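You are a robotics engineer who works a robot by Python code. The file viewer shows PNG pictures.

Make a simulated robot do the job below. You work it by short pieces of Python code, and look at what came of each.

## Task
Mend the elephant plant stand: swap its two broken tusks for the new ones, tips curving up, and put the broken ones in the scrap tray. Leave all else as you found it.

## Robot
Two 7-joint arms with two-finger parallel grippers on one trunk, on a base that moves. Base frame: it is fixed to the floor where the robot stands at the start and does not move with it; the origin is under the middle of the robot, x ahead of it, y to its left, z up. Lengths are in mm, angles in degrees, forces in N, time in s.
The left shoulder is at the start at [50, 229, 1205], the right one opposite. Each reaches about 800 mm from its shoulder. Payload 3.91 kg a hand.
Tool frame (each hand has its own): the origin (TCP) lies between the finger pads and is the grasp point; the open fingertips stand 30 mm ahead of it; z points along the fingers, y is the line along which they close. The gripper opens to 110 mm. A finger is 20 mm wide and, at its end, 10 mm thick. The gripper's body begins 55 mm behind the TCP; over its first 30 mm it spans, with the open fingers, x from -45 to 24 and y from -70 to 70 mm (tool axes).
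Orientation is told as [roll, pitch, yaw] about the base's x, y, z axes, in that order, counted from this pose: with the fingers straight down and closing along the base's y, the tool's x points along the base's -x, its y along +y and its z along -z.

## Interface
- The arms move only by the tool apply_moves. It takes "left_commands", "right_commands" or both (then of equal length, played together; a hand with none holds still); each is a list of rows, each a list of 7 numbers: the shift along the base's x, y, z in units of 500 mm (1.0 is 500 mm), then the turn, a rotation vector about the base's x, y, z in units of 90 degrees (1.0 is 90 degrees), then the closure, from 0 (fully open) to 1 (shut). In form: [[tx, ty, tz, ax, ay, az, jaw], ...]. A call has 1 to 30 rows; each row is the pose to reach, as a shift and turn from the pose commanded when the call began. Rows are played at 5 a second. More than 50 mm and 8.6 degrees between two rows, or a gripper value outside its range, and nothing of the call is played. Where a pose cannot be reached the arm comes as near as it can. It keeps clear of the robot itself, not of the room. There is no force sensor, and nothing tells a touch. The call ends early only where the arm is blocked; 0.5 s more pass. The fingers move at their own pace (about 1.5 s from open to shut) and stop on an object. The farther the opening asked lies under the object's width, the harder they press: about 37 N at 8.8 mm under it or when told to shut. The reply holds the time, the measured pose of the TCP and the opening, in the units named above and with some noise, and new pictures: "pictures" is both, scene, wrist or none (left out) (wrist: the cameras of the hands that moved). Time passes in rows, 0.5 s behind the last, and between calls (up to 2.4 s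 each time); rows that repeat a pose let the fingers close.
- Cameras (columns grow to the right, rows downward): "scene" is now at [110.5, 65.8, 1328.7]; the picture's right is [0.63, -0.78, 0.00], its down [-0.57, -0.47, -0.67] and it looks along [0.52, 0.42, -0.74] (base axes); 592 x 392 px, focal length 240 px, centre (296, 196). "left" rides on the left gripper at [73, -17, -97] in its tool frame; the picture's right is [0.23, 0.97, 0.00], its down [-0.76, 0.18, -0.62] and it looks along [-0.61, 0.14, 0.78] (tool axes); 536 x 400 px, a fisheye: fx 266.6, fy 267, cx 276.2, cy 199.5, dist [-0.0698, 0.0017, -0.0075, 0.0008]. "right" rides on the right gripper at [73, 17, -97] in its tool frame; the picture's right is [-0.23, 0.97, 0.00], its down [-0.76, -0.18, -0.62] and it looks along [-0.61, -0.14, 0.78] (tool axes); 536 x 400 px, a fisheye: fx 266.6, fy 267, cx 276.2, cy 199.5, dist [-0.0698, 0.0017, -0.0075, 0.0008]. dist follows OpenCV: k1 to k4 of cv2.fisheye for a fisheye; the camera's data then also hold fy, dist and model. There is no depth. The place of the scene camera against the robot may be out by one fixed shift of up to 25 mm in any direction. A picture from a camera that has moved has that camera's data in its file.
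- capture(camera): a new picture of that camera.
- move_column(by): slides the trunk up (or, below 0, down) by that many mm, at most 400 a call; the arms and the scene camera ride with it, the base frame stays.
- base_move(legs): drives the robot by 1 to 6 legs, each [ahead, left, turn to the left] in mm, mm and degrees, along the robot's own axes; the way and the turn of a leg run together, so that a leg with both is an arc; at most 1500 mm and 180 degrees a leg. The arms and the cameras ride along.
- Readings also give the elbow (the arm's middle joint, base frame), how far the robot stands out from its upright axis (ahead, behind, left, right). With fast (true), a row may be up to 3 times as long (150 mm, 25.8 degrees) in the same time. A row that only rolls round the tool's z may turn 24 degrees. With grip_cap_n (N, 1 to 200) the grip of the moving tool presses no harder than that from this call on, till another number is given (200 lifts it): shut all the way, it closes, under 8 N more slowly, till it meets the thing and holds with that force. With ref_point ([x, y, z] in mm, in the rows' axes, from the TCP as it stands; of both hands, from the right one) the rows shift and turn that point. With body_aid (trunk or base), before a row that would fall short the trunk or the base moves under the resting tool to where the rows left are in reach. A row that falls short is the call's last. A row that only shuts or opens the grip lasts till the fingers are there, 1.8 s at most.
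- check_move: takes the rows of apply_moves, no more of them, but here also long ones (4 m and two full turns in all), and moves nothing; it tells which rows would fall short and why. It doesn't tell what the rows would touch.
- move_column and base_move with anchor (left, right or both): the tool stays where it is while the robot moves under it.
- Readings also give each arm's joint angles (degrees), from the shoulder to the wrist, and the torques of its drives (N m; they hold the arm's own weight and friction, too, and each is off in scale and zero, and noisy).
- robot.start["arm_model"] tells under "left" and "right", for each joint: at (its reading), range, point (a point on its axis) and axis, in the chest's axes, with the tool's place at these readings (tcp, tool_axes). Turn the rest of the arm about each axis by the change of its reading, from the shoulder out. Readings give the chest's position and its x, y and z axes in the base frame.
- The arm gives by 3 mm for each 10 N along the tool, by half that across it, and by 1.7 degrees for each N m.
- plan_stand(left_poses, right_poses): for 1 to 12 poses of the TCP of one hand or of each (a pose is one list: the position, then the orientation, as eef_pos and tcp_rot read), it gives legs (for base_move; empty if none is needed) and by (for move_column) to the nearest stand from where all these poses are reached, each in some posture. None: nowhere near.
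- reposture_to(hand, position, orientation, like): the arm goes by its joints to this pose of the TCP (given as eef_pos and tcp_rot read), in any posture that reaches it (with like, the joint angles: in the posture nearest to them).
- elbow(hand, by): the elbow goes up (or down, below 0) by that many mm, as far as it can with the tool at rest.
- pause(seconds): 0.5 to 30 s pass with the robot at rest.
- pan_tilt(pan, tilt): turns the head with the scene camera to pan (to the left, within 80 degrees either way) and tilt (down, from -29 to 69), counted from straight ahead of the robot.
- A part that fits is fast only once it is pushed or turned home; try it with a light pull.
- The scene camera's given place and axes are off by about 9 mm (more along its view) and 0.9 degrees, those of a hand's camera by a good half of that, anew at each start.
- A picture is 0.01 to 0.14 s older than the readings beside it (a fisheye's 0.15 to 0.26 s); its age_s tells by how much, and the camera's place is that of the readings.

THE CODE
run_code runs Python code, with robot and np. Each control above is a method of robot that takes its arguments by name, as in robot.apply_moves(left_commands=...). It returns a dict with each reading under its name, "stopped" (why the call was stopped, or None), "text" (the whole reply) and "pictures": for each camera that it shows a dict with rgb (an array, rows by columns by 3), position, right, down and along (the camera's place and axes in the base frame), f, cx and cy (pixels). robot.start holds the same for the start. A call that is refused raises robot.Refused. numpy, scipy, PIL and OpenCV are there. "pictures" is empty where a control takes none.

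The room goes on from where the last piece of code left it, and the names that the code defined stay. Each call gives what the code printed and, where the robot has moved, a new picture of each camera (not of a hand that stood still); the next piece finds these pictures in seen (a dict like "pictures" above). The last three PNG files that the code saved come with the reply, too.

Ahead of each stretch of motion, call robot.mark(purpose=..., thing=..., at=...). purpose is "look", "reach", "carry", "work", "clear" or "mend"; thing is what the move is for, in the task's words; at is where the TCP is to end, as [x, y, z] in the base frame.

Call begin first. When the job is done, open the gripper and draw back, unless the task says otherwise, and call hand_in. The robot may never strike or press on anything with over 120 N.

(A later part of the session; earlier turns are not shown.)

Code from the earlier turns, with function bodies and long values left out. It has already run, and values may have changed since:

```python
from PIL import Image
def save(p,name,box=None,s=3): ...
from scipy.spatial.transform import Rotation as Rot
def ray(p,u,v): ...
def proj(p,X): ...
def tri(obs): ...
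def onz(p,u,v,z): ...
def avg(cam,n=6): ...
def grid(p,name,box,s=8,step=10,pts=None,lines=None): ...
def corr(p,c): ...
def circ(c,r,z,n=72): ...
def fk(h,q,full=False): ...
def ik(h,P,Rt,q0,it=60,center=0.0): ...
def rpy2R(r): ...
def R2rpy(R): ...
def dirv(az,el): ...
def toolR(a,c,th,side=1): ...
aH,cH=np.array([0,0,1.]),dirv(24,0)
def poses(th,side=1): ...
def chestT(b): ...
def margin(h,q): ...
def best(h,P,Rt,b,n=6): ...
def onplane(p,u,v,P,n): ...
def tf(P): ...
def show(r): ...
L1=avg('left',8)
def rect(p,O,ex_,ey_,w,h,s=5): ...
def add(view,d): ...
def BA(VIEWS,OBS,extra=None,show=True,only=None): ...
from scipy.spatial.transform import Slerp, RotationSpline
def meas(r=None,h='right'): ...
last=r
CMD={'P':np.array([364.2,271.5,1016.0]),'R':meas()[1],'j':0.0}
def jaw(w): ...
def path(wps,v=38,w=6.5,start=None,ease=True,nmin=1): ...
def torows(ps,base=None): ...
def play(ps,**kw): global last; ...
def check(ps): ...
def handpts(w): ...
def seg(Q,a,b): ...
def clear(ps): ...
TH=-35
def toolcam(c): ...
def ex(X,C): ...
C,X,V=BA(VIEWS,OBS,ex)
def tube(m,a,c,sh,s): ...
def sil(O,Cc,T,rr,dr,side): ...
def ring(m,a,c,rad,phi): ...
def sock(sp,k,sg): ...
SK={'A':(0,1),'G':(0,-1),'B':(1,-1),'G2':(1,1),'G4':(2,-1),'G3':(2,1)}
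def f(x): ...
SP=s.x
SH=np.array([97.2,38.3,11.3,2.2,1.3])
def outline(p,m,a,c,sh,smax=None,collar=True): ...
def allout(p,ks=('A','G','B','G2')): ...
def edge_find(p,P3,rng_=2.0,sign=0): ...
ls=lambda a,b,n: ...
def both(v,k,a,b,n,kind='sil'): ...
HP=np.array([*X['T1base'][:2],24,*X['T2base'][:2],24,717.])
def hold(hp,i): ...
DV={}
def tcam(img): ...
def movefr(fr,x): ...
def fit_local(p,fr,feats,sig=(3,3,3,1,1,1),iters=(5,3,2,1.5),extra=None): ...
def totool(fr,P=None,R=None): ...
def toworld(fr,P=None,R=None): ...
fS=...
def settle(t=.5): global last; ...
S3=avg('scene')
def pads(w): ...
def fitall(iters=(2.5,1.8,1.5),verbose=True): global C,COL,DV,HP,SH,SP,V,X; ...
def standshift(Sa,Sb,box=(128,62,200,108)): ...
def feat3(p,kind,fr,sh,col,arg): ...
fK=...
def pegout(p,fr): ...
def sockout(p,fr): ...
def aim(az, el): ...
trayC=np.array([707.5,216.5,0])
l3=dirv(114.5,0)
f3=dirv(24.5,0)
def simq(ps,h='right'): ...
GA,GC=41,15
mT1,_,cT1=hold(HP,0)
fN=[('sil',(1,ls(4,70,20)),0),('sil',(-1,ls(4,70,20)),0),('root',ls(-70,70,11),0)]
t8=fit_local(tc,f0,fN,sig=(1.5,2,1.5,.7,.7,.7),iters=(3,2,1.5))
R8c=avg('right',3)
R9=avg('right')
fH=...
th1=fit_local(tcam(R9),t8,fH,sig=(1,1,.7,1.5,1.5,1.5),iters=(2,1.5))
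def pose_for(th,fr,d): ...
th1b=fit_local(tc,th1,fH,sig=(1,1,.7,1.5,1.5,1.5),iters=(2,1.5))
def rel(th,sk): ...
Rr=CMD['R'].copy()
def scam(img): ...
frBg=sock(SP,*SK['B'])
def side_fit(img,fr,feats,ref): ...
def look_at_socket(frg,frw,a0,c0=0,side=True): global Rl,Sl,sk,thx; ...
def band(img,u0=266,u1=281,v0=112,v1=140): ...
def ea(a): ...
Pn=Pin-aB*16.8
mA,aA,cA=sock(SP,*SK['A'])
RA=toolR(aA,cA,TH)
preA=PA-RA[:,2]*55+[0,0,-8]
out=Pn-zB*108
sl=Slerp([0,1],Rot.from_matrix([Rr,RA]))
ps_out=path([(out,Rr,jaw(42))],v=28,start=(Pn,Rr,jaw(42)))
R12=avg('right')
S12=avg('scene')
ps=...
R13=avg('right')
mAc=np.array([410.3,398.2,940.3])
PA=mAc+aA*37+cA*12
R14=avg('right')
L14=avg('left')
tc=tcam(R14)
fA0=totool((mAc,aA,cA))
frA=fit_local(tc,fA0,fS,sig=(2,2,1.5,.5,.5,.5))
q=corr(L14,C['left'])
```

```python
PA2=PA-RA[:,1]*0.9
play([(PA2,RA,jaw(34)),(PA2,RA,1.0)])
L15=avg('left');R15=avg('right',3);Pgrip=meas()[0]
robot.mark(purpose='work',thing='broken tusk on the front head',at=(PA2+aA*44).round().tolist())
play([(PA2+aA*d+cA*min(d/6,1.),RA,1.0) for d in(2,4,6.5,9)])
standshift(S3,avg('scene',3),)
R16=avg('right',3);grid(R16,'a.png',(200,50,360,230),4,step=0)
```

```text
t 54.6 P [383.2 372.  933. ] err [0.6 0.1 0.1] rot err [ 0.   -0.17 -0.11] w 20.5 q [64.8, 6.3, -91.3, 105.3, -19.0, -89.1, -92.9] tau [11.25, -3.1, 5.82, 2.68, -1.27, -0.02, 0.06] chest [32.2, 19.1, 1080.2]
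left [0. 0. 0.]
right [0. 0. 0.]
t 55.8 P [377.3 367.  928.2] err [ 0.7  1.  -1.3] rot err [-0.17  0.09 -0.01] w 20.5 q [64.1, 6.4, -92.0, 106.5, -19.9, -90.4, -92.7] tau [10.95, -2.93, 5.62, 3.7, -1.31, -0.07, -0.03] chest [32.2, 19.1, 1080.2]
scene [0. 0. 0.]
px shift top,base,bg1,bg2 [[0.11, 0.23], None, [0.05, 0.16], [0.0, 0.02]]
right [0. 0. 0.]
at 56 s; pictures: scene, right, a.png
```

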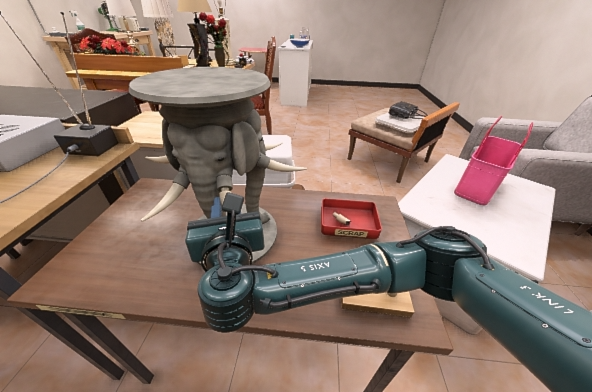

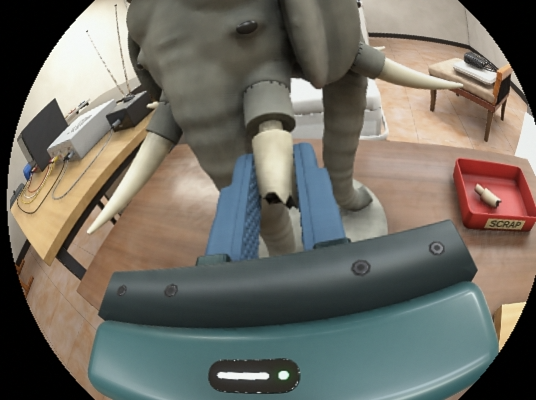

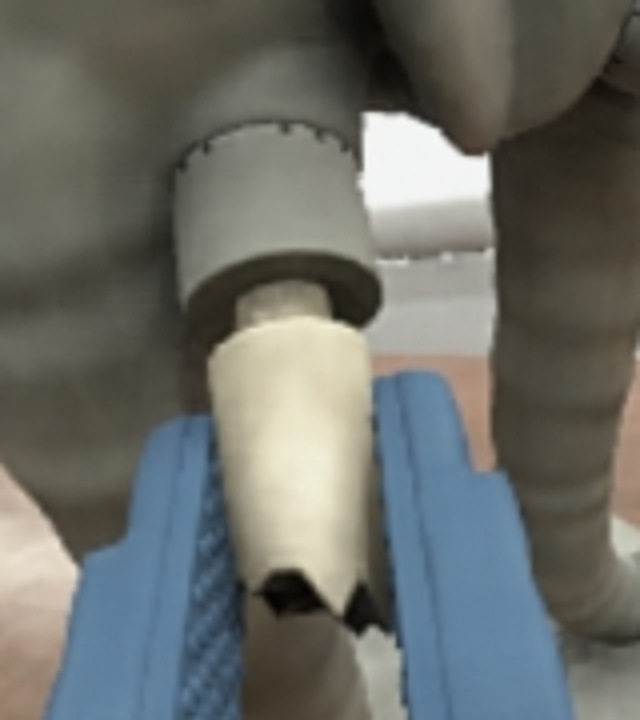

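```python
L16=avg('left')
pull=[(PA2+aA*d+cA*0.3,RA,1.0) for d in(13,18,25,34)]
Rtr2=aim(62,-55);Ptr2=trayC-l3*38-dirv(62,0)*22+[0,0,744]
ps=path([(PA2+aA*55+[8,-8,0],RA,1),(np.array([440,255,900.]),aim(50,-14),1),(np.array([590,190,870.]),aim(57,-36),1),(Ptr2+[-8,-3,55],aim(61,-52),1),(Ptr2,Rtr2,1)],v=32,w=5,start=pull[-1])
clear(ps);check(pull+ps)
mT2,_,cT2=hold(HP,1);cT2=dirv(22.6,0);RT2=toolR(aH,cT2,TH);PT2=mT2+aH*GA+cT2*GC
pre=PT2-RT2[:,2]*75
ps2=path([(Ptr2+[-5,-8,65],aim(56,-62),jaw(42)),(pre+[40,20,25],Slerp([0,1],Rot.from_matrix([aim(56,-62),RT2]))(.75).as_matrix(),jaw(42)),(pre,RT2,jaw(42))],start=(Ptr2,Rtr2,jaw(42)))
clear(ps2);check(pull+ps+ps2)
for x in simq(pull+ps+ps2)[::3]:print(x)
print(Ptr2)
q=V['S2'];print([onz(q,*uv,712) for uv in[(333.5,212.5),(350,222)]])
```

```text
left [0. 0. 0.]
18 rows {'stand': (50, 0), 'table': (14, 17), 'A': (4, 0), 'G': (108, 0), 'G2': (179, 6), 'T1': (52, 12), 'T2': (61, 17), 'B': (90, 7)}
right hand would fall short: row 20, 21, 22 (row 20: joint 7 at its end (1 is at the shoulder); short by 22.0 mm and 2.0 degrees; another posture of the arm reaches the last pose; with body_aid the robot looks for a place from which the rows are in reach)
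15 rows {'stand': (218, 8), 'table': (31, 0), 'A': (272, 14), 'G': (383, 14), 'G2': (230, 4), 'T1': (27, 14), 'T2': (8, 14), 'B': (137, 5)}
right hand would fall short: row 16, 17, 18, 19, 20 (row 16: joint 7 at its end (1 is at the shoulder); short by 14.0 mm and 2.0 degrees; another posture of the arm reaches the last pose; with body_aid the robot looks for a place from which the rows are in reach)
([63, 6, -91, 107, -21, -90, -94], 0, 0)
([58, 7, -90, 109, -26, -91, -96], 0, 0)
([53, 20, -88, 122, -25, -87, -99], 0, 0)
([57, 40, -82, 127, -8, -71, -101], 0, 0)
([66, 53, -82, 120, 18, -51, -112], 0, 0)
([77, 55, -92, 102, 49, -37, -138], 0, 0)
([81, 49, -99, 78, 82, -34, -172], 0, 0)
([75, 42, -100, 66, 90, -33, -172], 0, 11)
([85, 43, -100, 72, 87, -52, -169], 0, 0)
([87, 41, -95, 69, 92, -73, -163], 0, 0)
([87, 40, -93, 68, 97, -90, -155], 0, 0)
([86, 39, -94, 66, 105, -102, -146], 0, 0)
([82, 38, -95, 64, 111, -106, -140], 0, 0)
[712.92996884 162.49662466 744.        ]
[array([710.2, 267.4, 712. ]), array([696.8, 206.9, 712. ])]
at 56 s; pictures: scene
```

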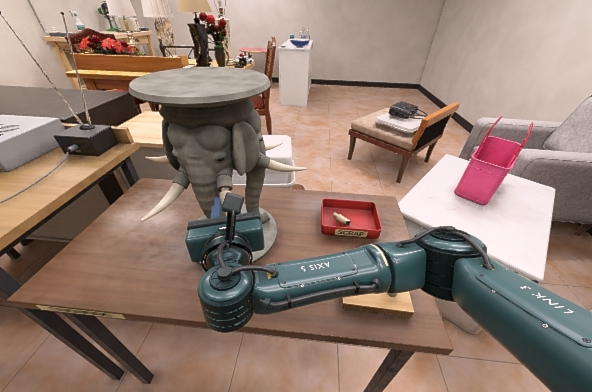

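```python
def plan2(az,el=-55,verbose=False):
    Rtr2=aim(az,el);Ptr2=trayC-l3*41+f3*20-dirv(az,0)*24+[0,0,744]
    ps=path([(PA2+aA*52+[10,-10,0],RA,1),(np.array([455,262,900.]),aim(38,-12),1),(np.array([600,200,872.]),aim(az+4,-34),1),(Ptr2+[-8,-3,55],aim(az,el+3),1),(Ptr2,Rtr2,1)],v=32,w=5,start=pull[-1])
    ps2=path([(Ptr2+[-5,-4,65],aim(az,-62),jaw(34)),(pre+[40,20,25],Slerp([0,1],Rot.from_matrix([aim(az,-62),RT2]))(.75).as_matrix(),jaw(42)),(pre,RT2,jaw(42))],start=(Ptr2,Rtr2,jaw(34)))
    return Ptr2,Rtr2,ps,ps2
for az in(24,10):
    Ptr2,Rtr2,ps,ps2=plan2(az);print('az',az,Ptr2);clear(ps);clear(ps2);check(pull+ps+ps2+[(PT2,RT2,1),(PT2+[0,0,42],RT2,1)])
    for x in simq(pull+ps+ps2+path([(PT2,RT2,1),(PT2+[0,0,42],RT2,1)],start=ps2[-1]))[::3]:print(x)
```

```text
az 24 [720.77655738 177.72377331 744.        ]
18 rows {'stand': (49, 0), 'table': (14, 17), 'A': (1, 0), 'G': (109, 0), 'G2': (165, 5), 'T1': (52, 8), 'T2': (70, 10), 'B': (72, 11)}
13 rows {'stand': (195, 0), 'table': (32, 0), 'A': (268, 2), 'G': (357, 2), 'G2': (194, 2), 'T1': (27, 12), 'T2': (8, 12), 'B': (109, 1)}
every row is in reach
([63, 6, -91, 107, -21, -90, -94], 0, 0)
([58, 7, -90, 109, -26, -91, -96], 0, 0)
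([52, 17, -87, 119, -27, -92, -99], 0, 0)
([52, 29, -78, 121, -17, -86, -100], 0, 0)
([55, 38, -71, 116, 3, -81, -104], 0, 0)
([59, 42, -69, 102, 22, -72, -111], 0, 0)
([63, 38, -71, 79, 38, -63, -123], 0, 0)
([62, 33, -75, 67, 41, -56, -126], 0, 0)
([72, 35, -75, 68, 58, -72, -135], 0, 0)
([77, 36, -76, 66, 75, -89, -140], 0, 0)
([80, 39, -80, 67, 91, -102, -139], 0, 0)
([79, 38, -86, 64, 104, -109, -139], 0, 0)
([75, 40, -91, 70, 106, -102, -138], 0, 0)
([78, 44, -91, 78, 109, -103, -133], 0, 0)
az 10 [719.06626229 183.31789648 744.        ]
19 rows {'stand': (49, 0), 'table': (14, 18), 'A': (1, 0), 'G': (110, 0), 'G2': (153, 11), 'T1': (51, 10), 'T2': (71, 12), 'B': (56, 11)}
14 rows {'stand': (166, 0), 'table': (31, 0), 'A': (249, 0), 'G': (338, 1), 'G2': (178, 1), 'T1': (27, 13), 'T2': (8, 13), 'B': (86, 2)}
every row is in reach
([63, 6, -91, 107, -21, -90, -94], 0, 0)
([58, 7, -90, 109, -26, -91, -96], 0, 0)
([52, 18, -87, 119, -27, -92, -99], 0, 0)
([51, 28, -78, 120, -18, -88, -100], 0, 0)
([52, 31, -70, 116, -5, -91, -101], 0, 0)
([55, 32, -65, 104, 8, -91, -102], 0, 0)
([59, 33, -63, 85, 23, -79, -110], 0, 0)
([59, 28, -66, 65, 30, -68, -115], 0, 0)
([64, 29, -66, 67, 39, -75, -119], 0, 0)
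([71, 31, -66, 64, 59, -88, -130], 0, 0)
([75, 36, -70, 67, 77, -100, -134], 0, 0)
([77, 38, -77, 66, 94, -108, -136], 0, 0)
([77, 38, -85, 64, 105, -110, -139], 0, 0)
([73, 42, -90, 75, 105, -101, -136], 0, 0)
at 56 s; pictures: scene
```

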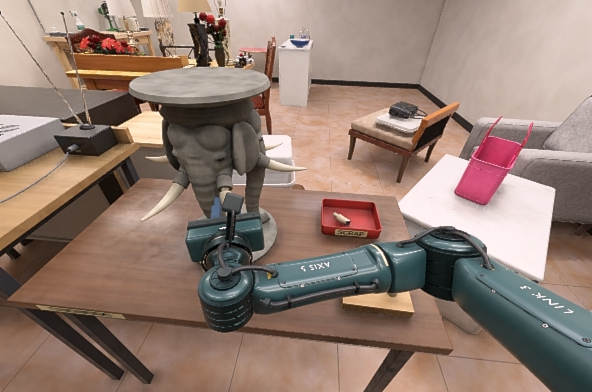

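```python
Ptr2,Rtr2,ps,ps2=plan2(24)
play(pull[:3]+[(PA2+aA*31+cA*.3,RA,1.0),pull[3]])
R17=avg('right');L17=avg('left');P17=meas()
robot.mark(purpose='carry',thing='second broken tusk to the scrap tray',at=Ptr2.round().tolist())
play(ps)
S18=avg('scene',3)
grid(S18,'a.png',(300,150,420,250),8,step=0)
grid(R17,'b.png',(215,40,335,215),5,step=0)
```

```text
t 57.3 P [362.  350.5 916.4] err [ 0.7 -0.3 -0.4] rot err [-0.13 -0.01 -0.01] w 20.5 q [62.2, 6.7, -94.1, 109.2, -22.4, -93.2, -92.1] tau [10.43, -3.66, 5.51, 2.41, -1.3, -0.17, 0.02] chest [32.1, 19.2, 1080.2]
right [0. 0. 0.]
left [0. 0. 0.]
t 61.3 P [721.1 178.5 743.8] err [ 0.3  0.8 -0.2] rot err [-0.1  -0.37  0.03] w 20.5 q [65.3, 34.3, -81.3, 67.4, 43.3, -54.3, -123.3] tau [14.44, 1.24, 5.28, 1.38, -0.6, 0.05, -0.06] chest [33.2, 19.3, 1080.3]
scene [0. 0. 0.]
at 61 s; pictures: scene, right, a.png, b.png
```

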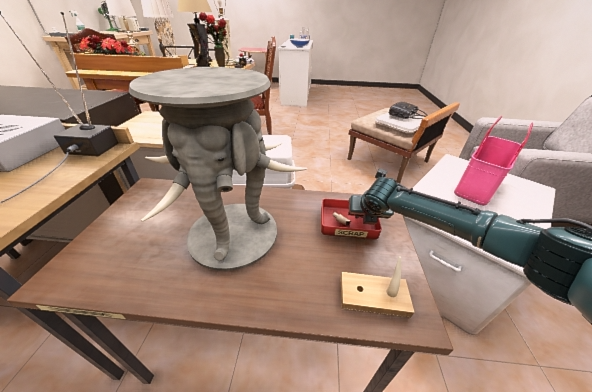

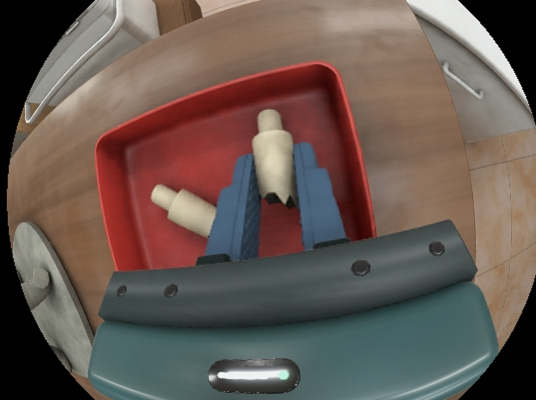

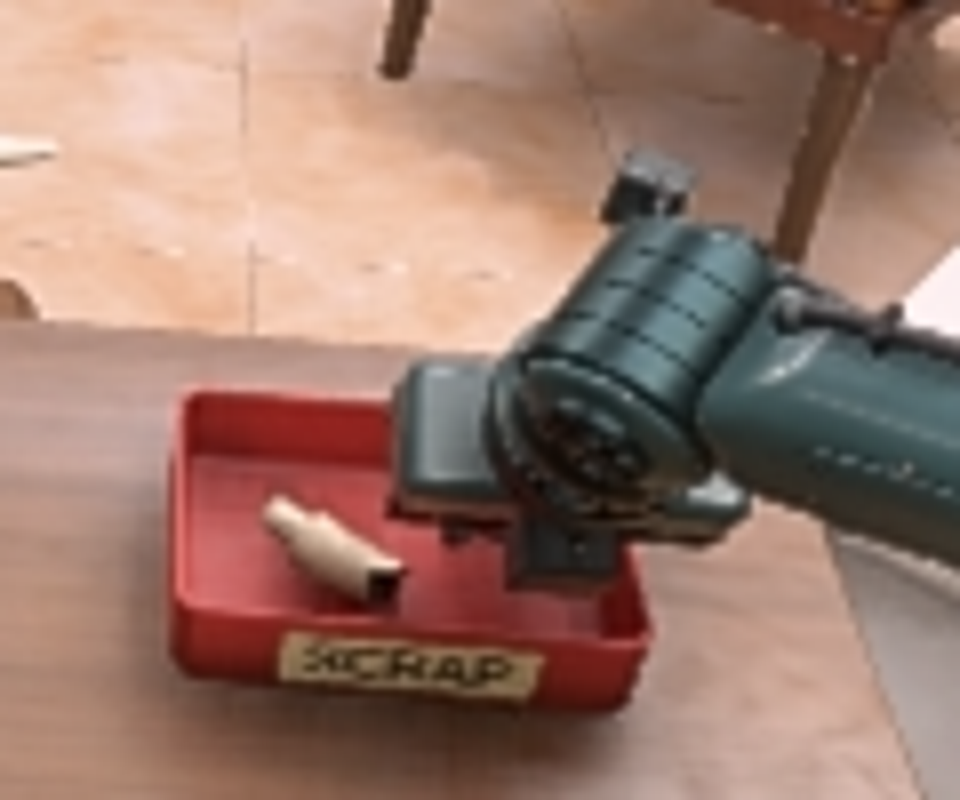

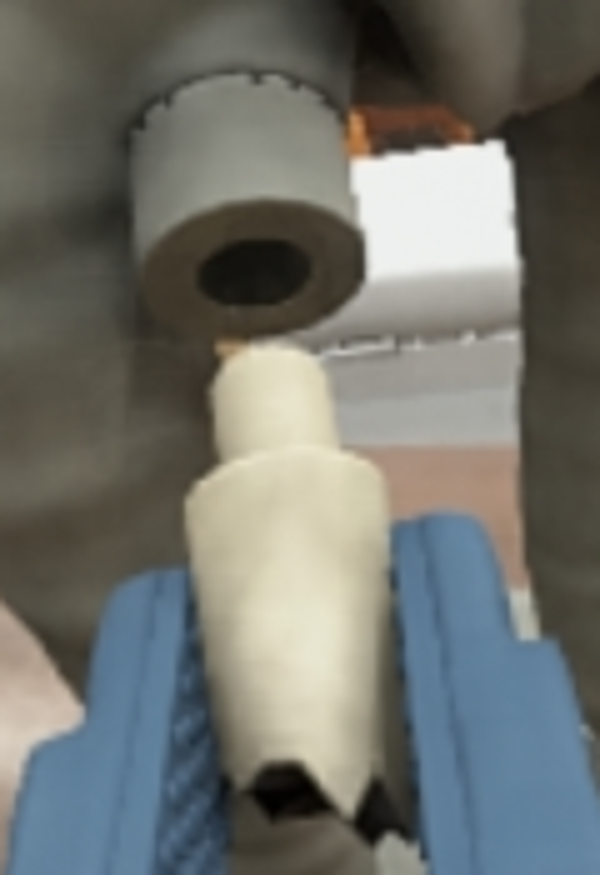

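```python
robot.mark(purpose='clear',thing='second broken tusk in the scrap tray',at=(Ptr2+[-5,-4,65]).round().tolist())
play([(Ptr2-[0,0,3],Rtr2,1),(Ptr2-[0,0,3],Rtr2,jaw(34))])
robot.mark(purpose='reach',thing='second new tusk',at=PT2.round().tolist())
ps2=path([(Ptr2+[-5,-4,65],aim(24,-62),jaw(38)),(pre+[40,20,25],Slerp([0,1],Rot.from_matrix([aim(24,-62),RT2]))(.75).as_matrix(),jaw(42)),(pre,RT2,jaw(42))])
ps2=ps2[:-2]+path([(pre,RT2,jaw(42)),(PT2,RT2,jaw(42))],start=ps2[-3],v=20,w=4)
clear(ps2);check(ps2)
play(ps2);settle()
R19=avg('right');S19=avg('scene')
tc=tcam(R19);f0=totool((mT2,aH,cT2))
t19=fit_local(tc,f0,fN,sig=(1.5,2,1.5,.7,.7,.7),iters=(4,3,2,1.5));print(f0[0],t19,t8)
grid(tc,'a.png',(60,40,400,290),3,step=0,lines=outline(tc,*t19,SH,collar=False)+pads(last['right_grip_width']),pts=[CMD['R'].T@(X[k]-CMD['P']) for k in('c1','c2','c3','c4')])
```

```text
t 62.0 P [720.8 178.1 742. ] err [0.  0.4 1. ] rot err [-0.31  0.08  0.03] w 34.9 q [65.2, 33.9, -81.3, 66.6, 43.9, -54.3, -123.8] tau [14.93, 1.56, 5.8, 1.08, -0.66, 0.1, 0.05] chest [33.1, 19.3, 1080.3]
19 rows {'stand': (195, 0), 'table': (28, 0), 'A': (268, 2), 'G': (357, 2), 'G2': (194, 2), 'T1': (18, 18), 'T2': (8, 18), 'B': (110, 1)}
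every row is in reach
t 66.3 P [531.5  50.  768.6] err [ 0.3 -0.4  1.3] rot err [-0.15 -0.06  0.11] w 41.5 q [70.3, 42.1, -87.4, 73.9, 103.0, -101.2, -135.8] tau [12.44, 1.84, 5.18, 0.87, 0.23, -0.57, 0.04] chest [33.3, 20.1, 1083.6]
t 66.8 P [531.5  50.  768.7] err [ 0.3 -0.4  1.4] [-0.08 -0.03  0.06] w 41.5 tau [13.22, 1.61, 5.64, 0.38, 0.23, -0.65, -0.03]
right [0. 0. 0.]
scene [0. 0. 0.]
delta [ 0.88  1.31  1.46 -0.09 -0.04  0.05] sd [0.35 0.15 0.64 0.3  0.68 0.64] rms 0.61
[1.12293532e+01 7.99391898e-15 4.21888804e+01] (array([12.10645848,  1.3097492 , 43.65030085]), array([-0.57297668, -0.00186052, -0.81956956]), array([ 8.19571164e-01, -1.86183560e-04, -5.72977375e-01])) (array([10.29997122,  0.42747152, 42.39597442]), array([-0.57327698, -0.00334296, -0.81935482]), array([ 0.81936162, -0.0020748 , -0.57327327]))
at 67 s; pictures: scene, right, a.png
```

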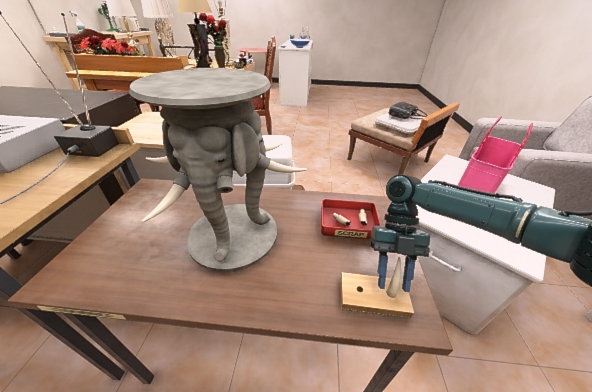

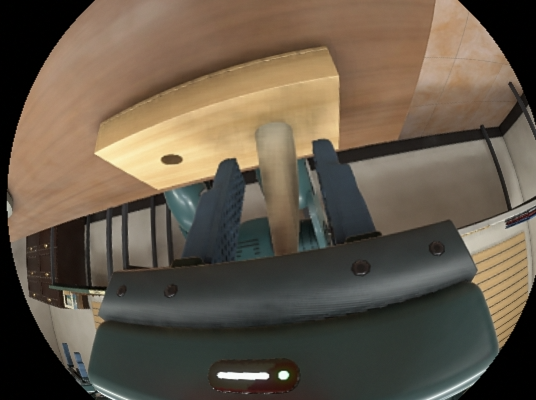

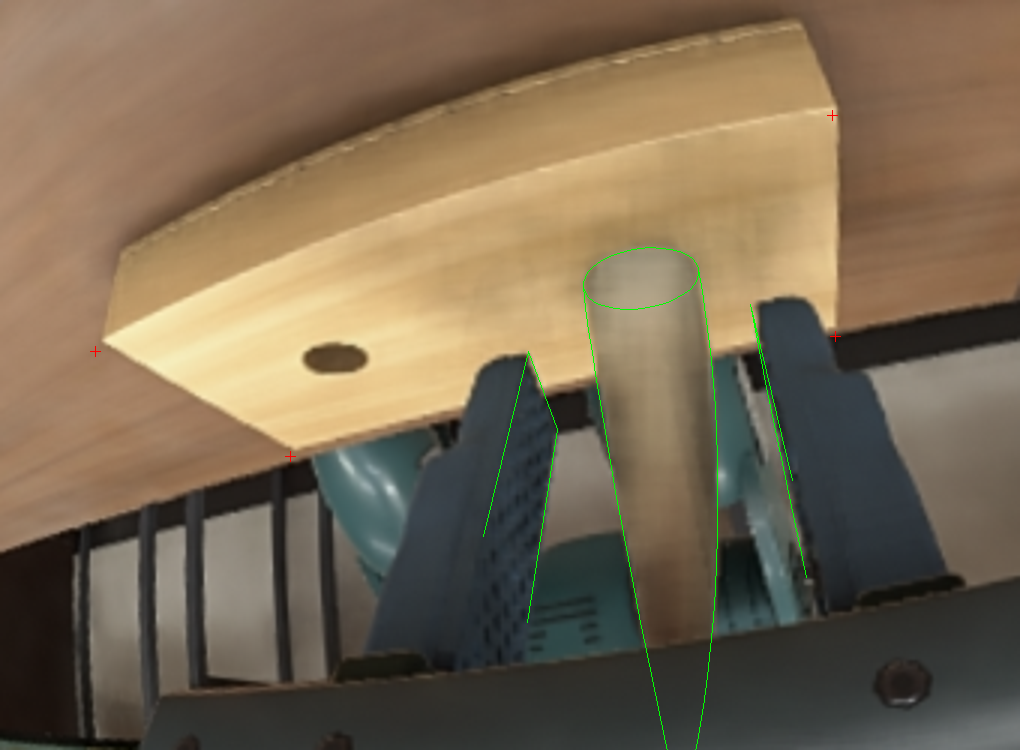

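```python
PT2b=PT2+RT2@(t19[0]-t8[0])
play([(PT2b,RT2,jaw(36)),(PT2b,RT2,1.0)])
R20=avg('right',3)
robot.mark(purpose='carry',thing='second new tusk',at=(PT2b+aH*42).round().tolist())
play([(PT2b+aH*d,RT2,1.0) for d in(2,5,10,16,23,31,38,42)])
R21=avg('right');tc=tcam(R21)
th2=fit_local(tc,th1,fH,sig=(1,1,.7,1.5,1.5,1.5),iters=(3,2,1.5));print(th2,th1)
a=np.hstack([R9['rgb'][90:260,225:325],R21['rgb'][90:260,225:325]]);save(a,'a.png',None,5)
a=np.vstack([R8c['rgb'][30:190,80:480],R20['rgb'][30:190,80:480]]);save(a,'b.png',None,3)
```

```text
t 67.4 P [533.5  50.5 766. ] err [1.2 0.6 0.8] rot err [-0.15 -0.06  0.11] w 19.6 q [70.1, 42.0, -87.4, 73.3, 102.8, -101.1, -136.2] tau [12.87, 0.83, 5.0, 0.57, 0.17, -0.65, 0.07] chest [33.3, 20.0, 1083.6]
right [0. 0. 0.]
t 69.3 P [532.5  50.4 806.3] err [ 0.2  0.5 -0.9] rot err [ 0.   -0.22  0.06] w 19.2 q [74.2, 44.0, -87.0, 77.2, 105.7, -104.3, -133.2] tau [13.22, 1.49, 5.29, 0.19, 0.27, -0.7, 0.02] chest [33.3, 20.1, 1083.3]
right [0. 0. 0.]
delta [ 2.1  -0.27  0.58  0.62 -0.93 -0.19] sd [0.35 0.14 0.74 0.71 1.49 1.32] rms 0.67
(array([12.73156326,  0.1435811 , 42.84808267]), array([-0.5571459 ,  0.00772875, -0.83037866]), array([ 0.83041462,  0.00504467, -0.55712307])) (array([10.63004878,  0.41837798, 42.27158391]), array([-0.57059256, -0.00309179, -0.82122748]), array([ 0.821227  ,  0.00176867, -0.57059889]))
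at 69 s; pictures: scene, right, a.png, b.png
```

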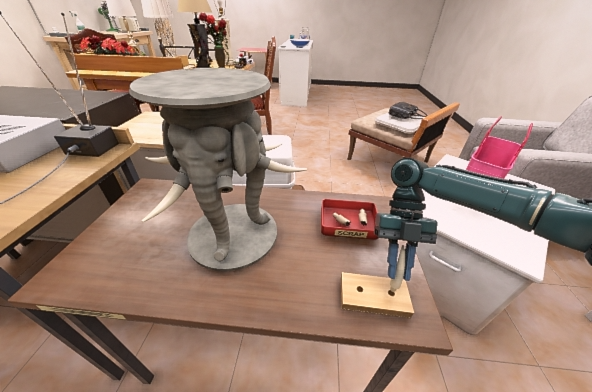

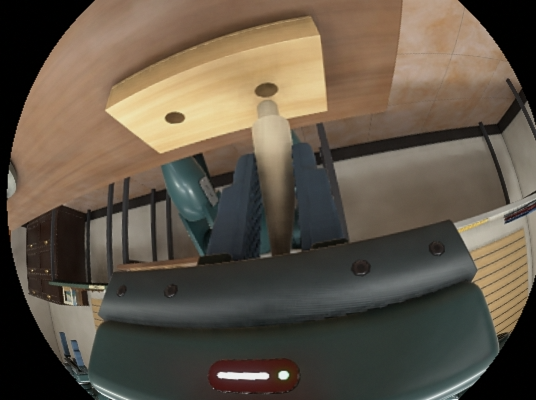

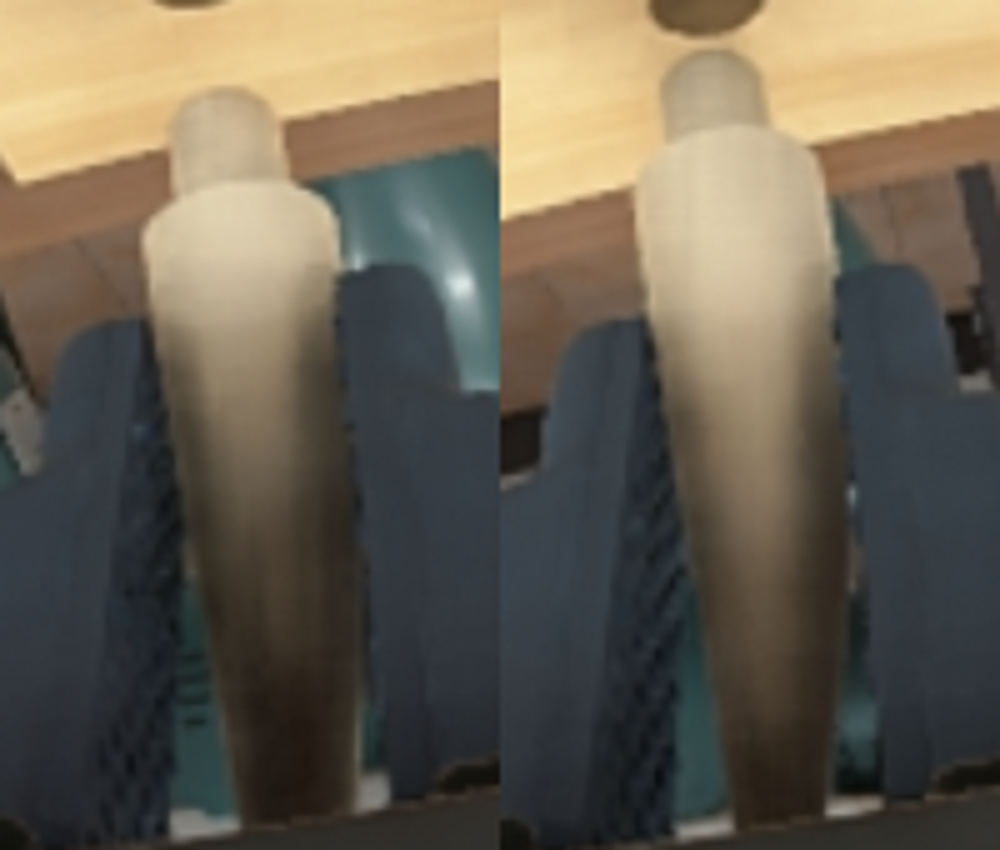

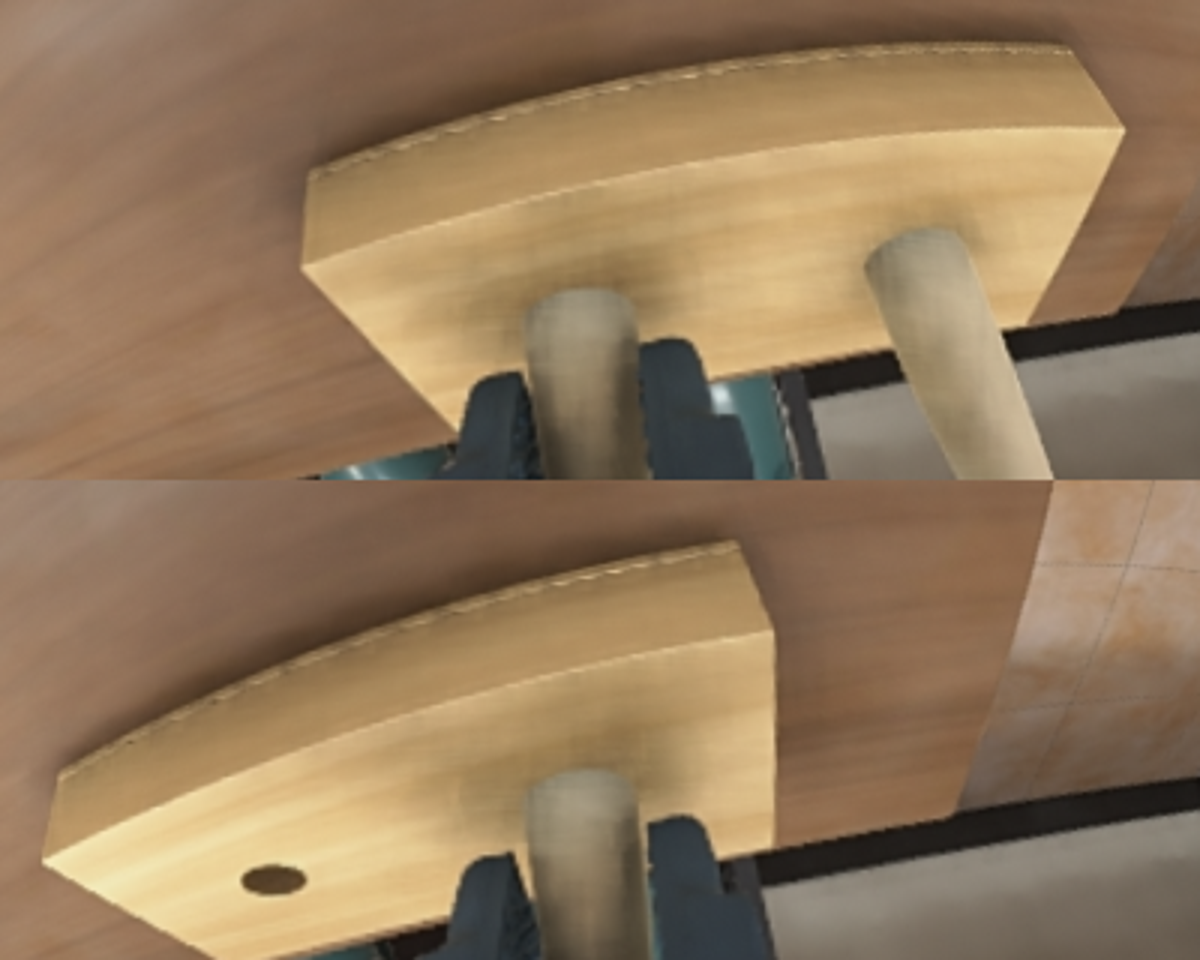

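```python
S21=avg('scene');tc=tcam(R21)
fH2=[('sil',(1,ls(1,18,9)),-1),('sil',(-1,ls(1,20,9)),-1),('sil',(-1,ls(22,64,12)),0),('sil',(1,ls(54,66,5)),0),('root',ls(50,75,4),0),('root',ls(-75,-50,4),0),('root',ls(-25,25,5),-1),('psil',(1,ls(-14,-7,4)),1),('psil',(-1,ls(-14,-7,4)),1),('pend',ls(-70,70,11),1)]
for sl_,pit in((7,0),(8,-4),(6,4)):
    g=movefr((th1[0]-th1[1]*sl_,th1[1],th1[2]),np.array([0,0,0,0,pit,0]))
    t=fit_local(tc,g,fH2,sig=(4,1,4,2,6,2),iters=(4,3,2,1.5));print(t[0].round(2),np.degrees(np.arctan2(-t[1][0],-t[1][2])).round(1))
th2=t
tc9=tcam(R9);fH1=[(k,(a_[0],np.clip(np.array(a_[1])-(0 if a_[1][0]<5 else 7),-20,99)) if k=='sil' else a_,0 if k in('psil','pend') else s_) for k,a_,s_ in fH2]
t=fit_local(tc9,th1,fH1,sig=(4,1,4,2,6,2),iters=(3,2,1.5));print('first',t[0].round(2),np.degrees(np.arctan2(-t[1][0],-t[1][2])).round(1))
grid(tc,'a.png',(225,75,325,260),6,step=0,lines=pegout(tc,th2)+outline(tc,*th2,SH,None,False))
q=corr(S21,C['scene']+DV['S2']);grid(q,'b.png',(335,215,445,325),9,step=0,lines=pegout(q,toworld(th2,*meas()))+outline(q,*toworld(th2,*meas()),SH,None,False),pts=[X[k] for k in('c1','c2','c3','c4')])
q=corr(R21,C['right']);grid(q,'c.png',(90,5,350,170),4,step=0,pts=[X[k] for k in('c1','c2','c3','c4')]+[mT1,mT2])
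```

```text
scene [0. 0. 0.]
delta [-0.3  -0.61  0.69  0.44 -4.72 -1.35] sd [0.26 0.12 0.78 0.68 0.84 1.53] rms 0.49
[14.32 -0.17 48.71] 30.1
delta [-0.87 -0.61 -0.15  0.49 -0.72 -1.32] sd [0.26 0.12 0.78 0.63 0.83 1.55] rms 0.48
[14.32 -0.16 48.69] 30.1
delta [ 0.29 -0.6   1.45  0.39 -8.69 -1.39] sd [0.26 0.12 0.79 0.74 0.84 1.51] rms 0.52
[14.35 -0.16 48.65] 30.1
delta [ 0.03  0.01 -0.06 -0.31  0.03 -0.49] sd [0.35 0.15 0.99 0.83 0.91 1.55] rms 0.52
first [10.66  0.43 42.21] 34.8
at 69 s; pictures: a.png, b.png, c.png
```

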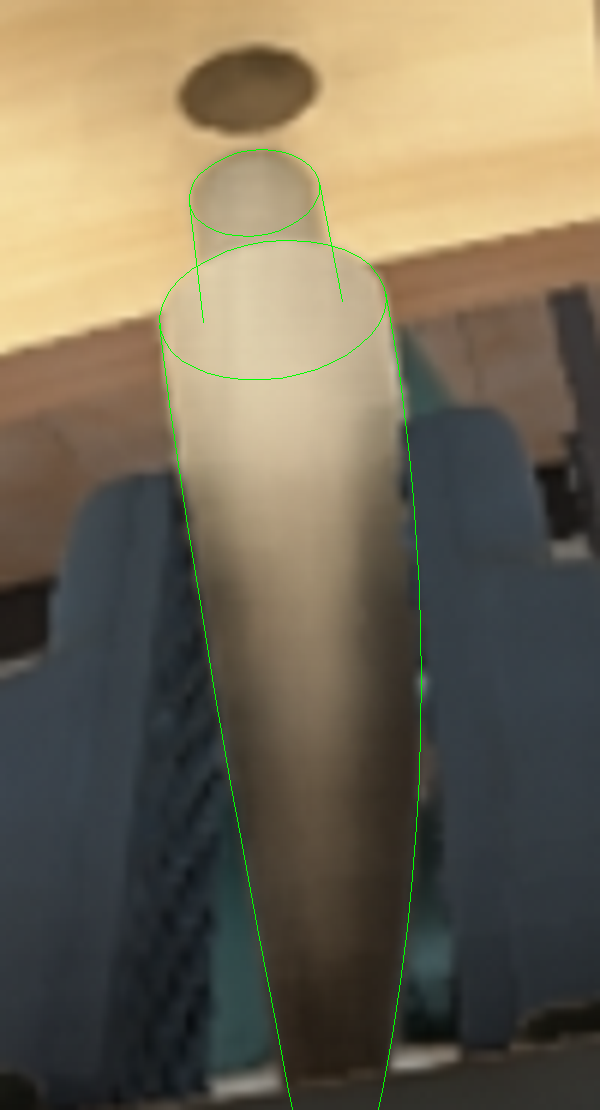

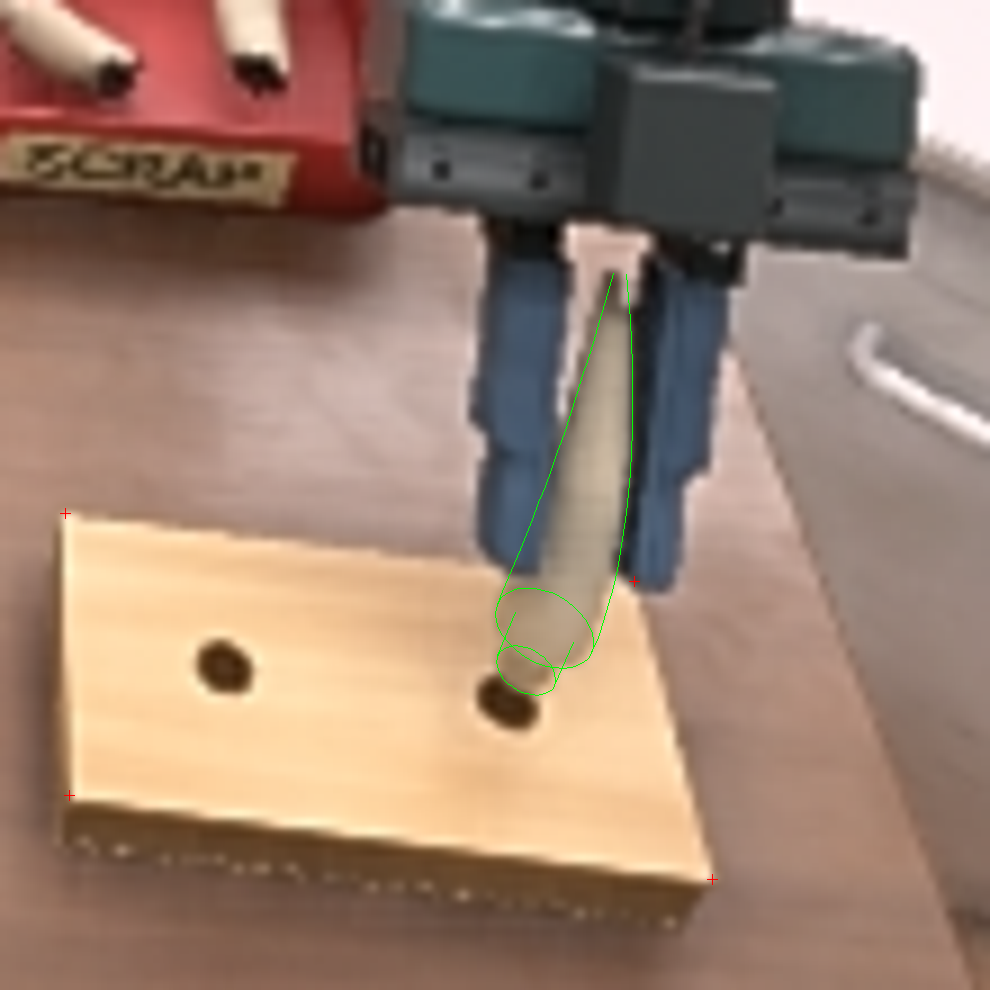

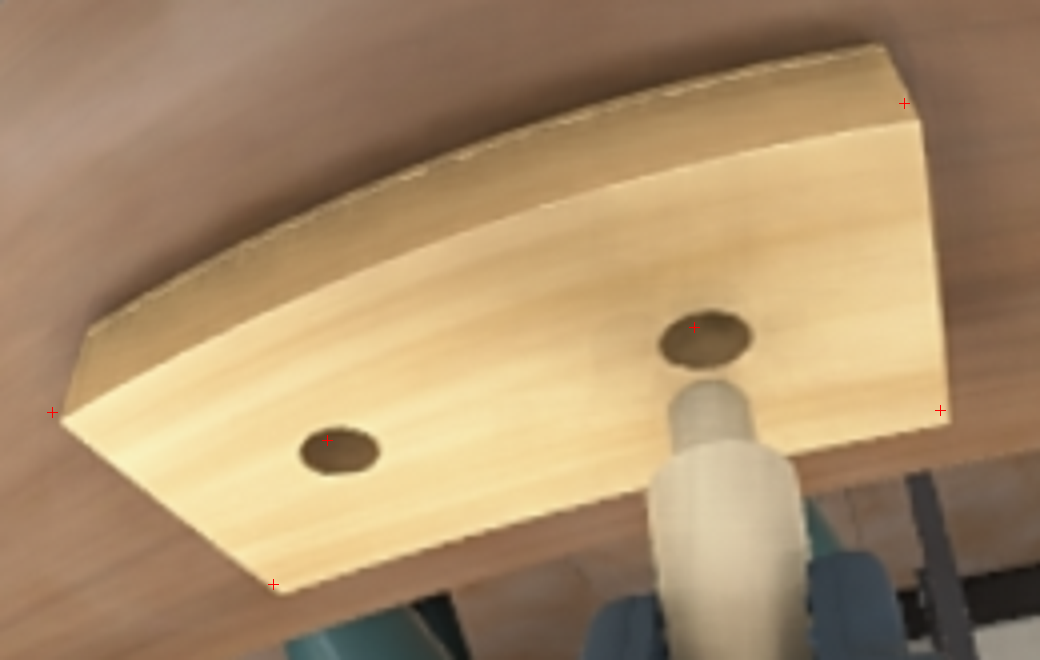

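```python
# socket A from the settled views, with the measured hand poses
frAw=(np.array([410.6,398.3,940.3]),aA,cA)
# the hand camera read the first held tusk about 1.6 mm too near; apply the same to this one
def raydir(th): d=th[0]-toolcam(C['right'])['position'];return d/np.linalg.norm(d)
print('first tusk, vision vs seated',th1b[0],Rr.T@(frBg[0]-np.array([563.3,350.0,935.7])))
th2c=(th2[0]+raydir(th2)*1.4,th2[1],th2[2])
P1,R1_=pose_for(th2c,frAw,32);P0_,_=pose_for(th2c,frAw,62)
sl=Slerp([0,1],Rot.from_matrix([CMD['R'],R1_]));print(np.degrees(Rot.from_matrix(R1_@CMD['R'].T).magnitude()),P1,R1_[:,2])
ps=path([(CMD['P']+[12,20,50],sl(.15).as_matrix(),1),(np.array([500,165,885.]),sl(.55).as_matrix(),1),(np.array([410,260,893.]),sl(.88).as_matrix(),1),(P0_+[4,-4,0],R1_,1),(P1,R1_,1)],v=28,w=5.5)
clear(ps);check(ps)
for x in simq(ps)[::3]:print(x)
```

```text
first tusk, vision vs seated [10.53467631  0.42882553 42.64575968] [ 9.39638327  0.04866234 44.68667298]
124.66289595755228 [354.87926896 343.37290528 912.0829523 ] [ 0.71404191  0.69977865 -0.02130694]
26 rows {'stand': (49, 25), 'table': (85, 0), 'A': (-1, 25), 'G': (103, 25), 'G2': (204, 19), 'T1': (28, 7), 'T2': (1, 2), 'B': (131, 16)}
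every row is in reach
([76, 45, -88, 80, 105, -103, -133], 0, 0)
([82, 50, -87, 92, 100, -95, -129], 0, 0)
([85, 53, -87, 104, 89, -85, -122], 0, 0)
([85, 53, -88, 116, 73, -77, -111], 0, 0)
([83, 49, -90, 124, 52, -74, -98], 0, 0)
([79, 42, -94, 129, 26, -79, -86], 0, 0)
([72, 31, -99, 129, 1, -89, -81], 0, 0)
([65, 16, -102, 121, -20, -98, -83], 0, 0)
([58, 7, -97, 110, -32, -95, -89], 0, 0)
at 69 s; pictures: scene
```

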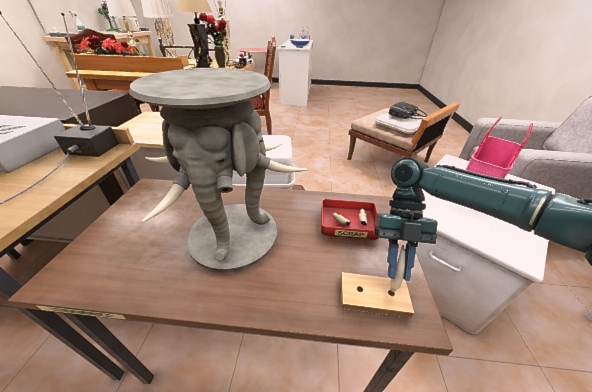

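```python
robot.mark(purpose='carry',thing='second new tusk to the front head',at=pose_for(th2c,frAw,0)[0].round().tolist())
play(ps);settle()
R22=avg('right');L22=avg('left');S22=avg('scene')
tc=tcam(R22)
sk=fit_local(tc,totool(frAw),fK,sig=(2,2,1,.5,.5,.5),iters=(4,3,2,1.5));print('socket',sk[0],toworld(sk,*meas())[0])
fH3=[(k,a_,-1 if k in('psil','pend') else s_) for k,a_,s_ in fH2 if not(k=='root' and len(a_)==5)]
th2b=fit_local(tc,th2,fH3,sig=(1,1,1,1.5,2,1.5),iters=(2,1.5));print(th2b)
rel(th2b,sk)
grid(tc,'a.png',(225,40,325,215),6,step=0,lines=sockout(tc,sk)+pegout(tc,th2b)+outline(tc,*th2b,SH,60,False))
a=np.hstack([x['rgb'][185:260,5:55] for x in(L1,L16,L17,L22)]);save(a,'b.png',None,8)
print(L1['position'],L16['position'],L17['position'],L22['position'])
```

```text
t 75.0 P [355.2 343.  911.2] err [ 0.3 -0.4 -0.9] rot err [-0.25  0.09 -0.01] w 19.1 q [70.1, 5.0, -105.1, 109.3, -21.8, -98.5, -80.2] tau [11.04, -1.75, 5.92, 2.07, -1.34, -0.44, 0.02] chest [32.8, 19.7, 1080.0]
t 75.5 P [355.3 343.2 911.1] err [ 0.4 -0.2 -1. ] [-0.25 -0.01  0.29] w 19.1 tau [10.56, -2.65, 5.79, 1.72, -1.33, -0.43, -0.01]
right [0. 0. 0.]
left [0. 0. 0.]
scene [0. 0. 0.]
delta [-0.81 -0.51  0.32  0.    0.01 -0.  ] sd [0.17 0.12 0.76 0.44 0.4  0.48] rms 0.6
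socket [29.05667404 -1.34612675 77.94272736] [410.57793429 399.11759819 938.27983269]
delta [-0.23  0.    0.84 -0.24  0.31 -0.41] sd [0.22 0.11 0.61 0.48 0.98 1.15] rms 0.51
(array([14.11229243, -0.16248626, 49.48475611]), array([-0.50591916,  0.01619443, -0.86242887]), array([ 0.86213314, -0.02271747, -0.50617226]))
peg end a,c,b [15.63  1.42 -0.68] root [32.13  1.33 -0.68] tilt c,b [-0.3  0. ] roll 0.5
[ -34.9  511.1 1119.8] [ -34.8  511.1 1119.8] [ -34.9  511.1 1119.7] [ -34.9  511.1 1119.7]
at 75 s; pictures: scene, right, a.png, b.png
```

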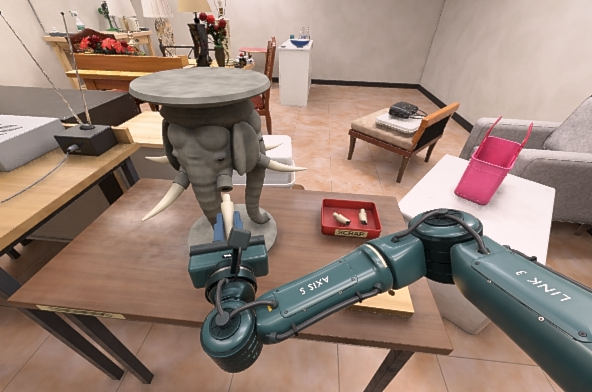

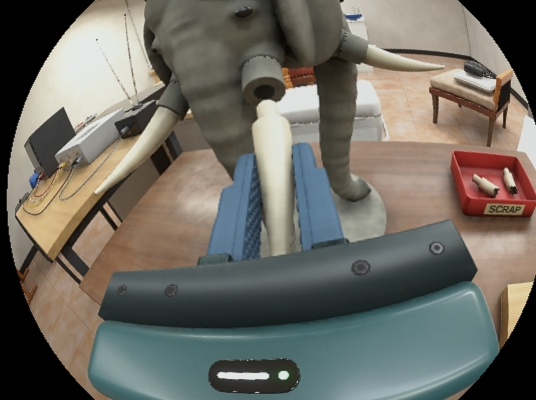

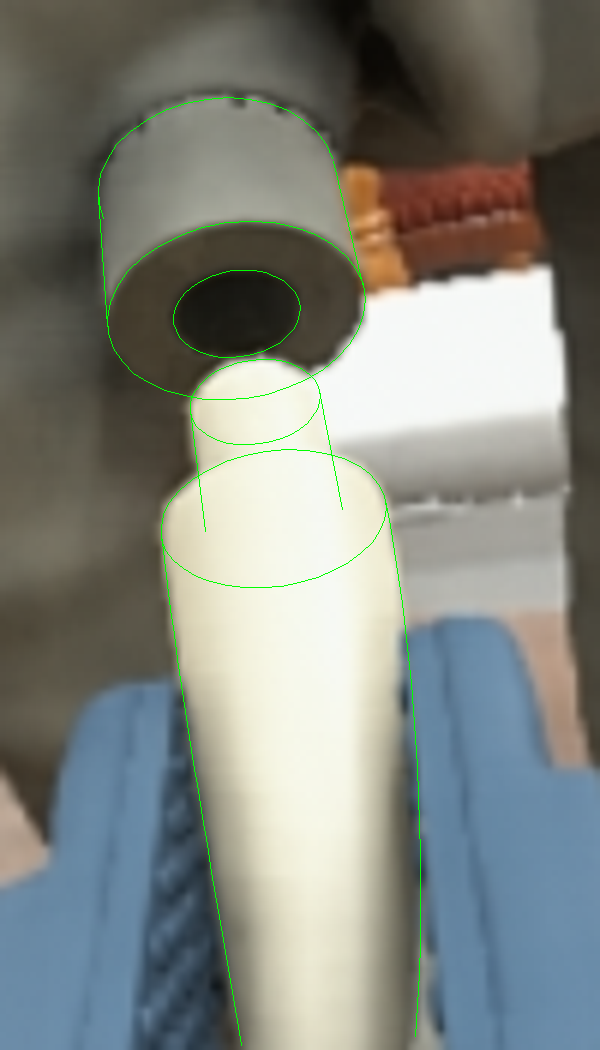

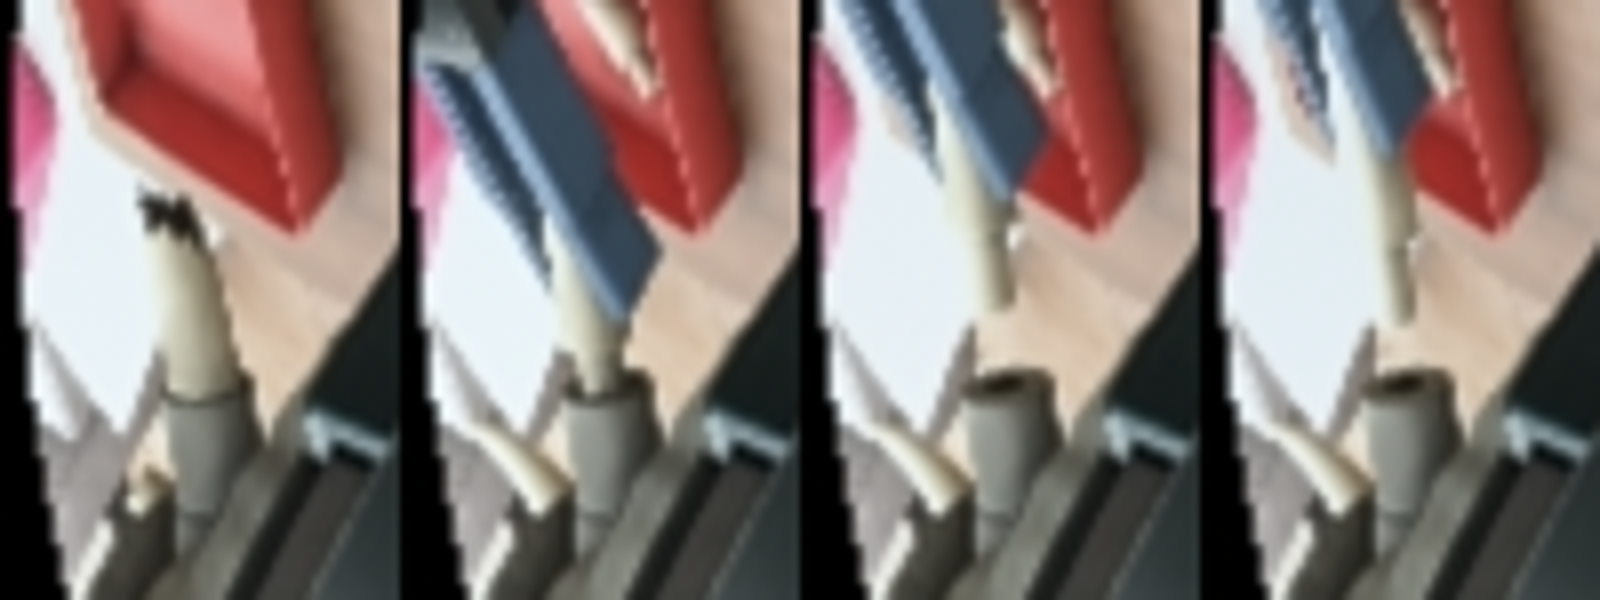

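```python
Lc=corr(L22,C['left'])
frAg=frAw
fL=[('sil',(1,ls(3,26,8)),0),('sil',(-1,ls(3,26,8)),0),('csil',(1,ls(-12,-2,4)),0),('csil',(-1,ls(-12,-2,4)),0)]
def lcam(img,off):
    q=dict(Lc);q['rgb']=img['rgb'];q['cx']=Lc['cx']+off[0];q['cy']=Lc['cy']+off[1];return q
offL=np.array([-.3,1.5])
q=lcam(L22,offL)
ims=[]
def lfit(img,fr,feats):
    global scam
    old=scam;scam=lambda im:lcam(im,offL)
    F=side_fit(img,fr,feats,frAg);scam=old;return F
fr_=[('sil',(1,ls(1,7,4)),0),('sil',(-1,ls(1,7,4)),0)];fp=[('psil',(1,ls(-14,-4,6)),0),('psil',(-1,ls(-14,-4,6)),0)]
F1=lfit(L1,frAg,[('sil',(1,ls(2,26,8)),0),('sil',(-1,ls(2,26,8)),0)])
F16=lfit(L16,(frAg[0]+aA*8.5,aA,cA),fr_)
F17=lfit(L17,(frAg[0]+aA*33,aA,cA),fr_+fp)
F22=lfit(L22,(frAg[0]+aA*31,aA,cA),[('sil',(1,ls(1,14,7)),0),('sil',(-1,ls(1,14,7)),0)]+fp)
for i,(im,F) in enumerate([(L1,F1),(L16,F16),(L17,F17),(L22,F22)]):
    q=lcam(im,offL);grid(q,'t.png',(15,195,43,255),14,step=0,lines=sockout(q,frAg)+pegout(q,F)+outline(q,*F,SH,25,False));ims.append(np.array(Image.open('t.png')))
Image.fromarray(np.hstack(ims)).save('a.png')
import os;os.remove('t.png')
bA=np.cross(aA,cA)
print([ (proj(q,frAg[0]+v)-proj(q,frAg[0])).round(2) for v in(aA,cA,bA)])
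```

```text
sil [ 0.1  0.1 -0.2  1.1 -0.1 -0.5 -0.9 -0.8]
    sil [ 0.6 -0.  -0.2 -0.1 -0.1 -0.1  0.1 -0. ]
a,c -0.05 -1.81
    sil [ 0.7  0.6  0.5 -0.7]
    sil [-0.5  0.3  0.5  0.8]
a,c 8.63 0.86
    sil [-0.  -0.  -0.2 -0. ]
    sil [-0.  -0.1 -0.2 -0.2]
    psil [-0. -0. -0. -0. -0. -0.]
    psil [ 0.   0.1  0.2  0.2 -0.1 -0.1]
a,c 32.94 -1.0
    sil [-0. -0. -0. -0. -0. -0. -0.]
    sil [-0.6 -0.2 -0.2 -0.2  1.1  0.3  0.1]
    psil [ 0.9 -0.  -0.  -0.  -0.  -0. ]
    psil [ 0.   0.1  0.2  0.2 -0.1 -0.2]
a,c 31.12 -0.94
[array([-0.09, -0.57]), array([-0.32,  0.15]), array([0.24, 0.08])]
at 75 s; pictures: a.png
```

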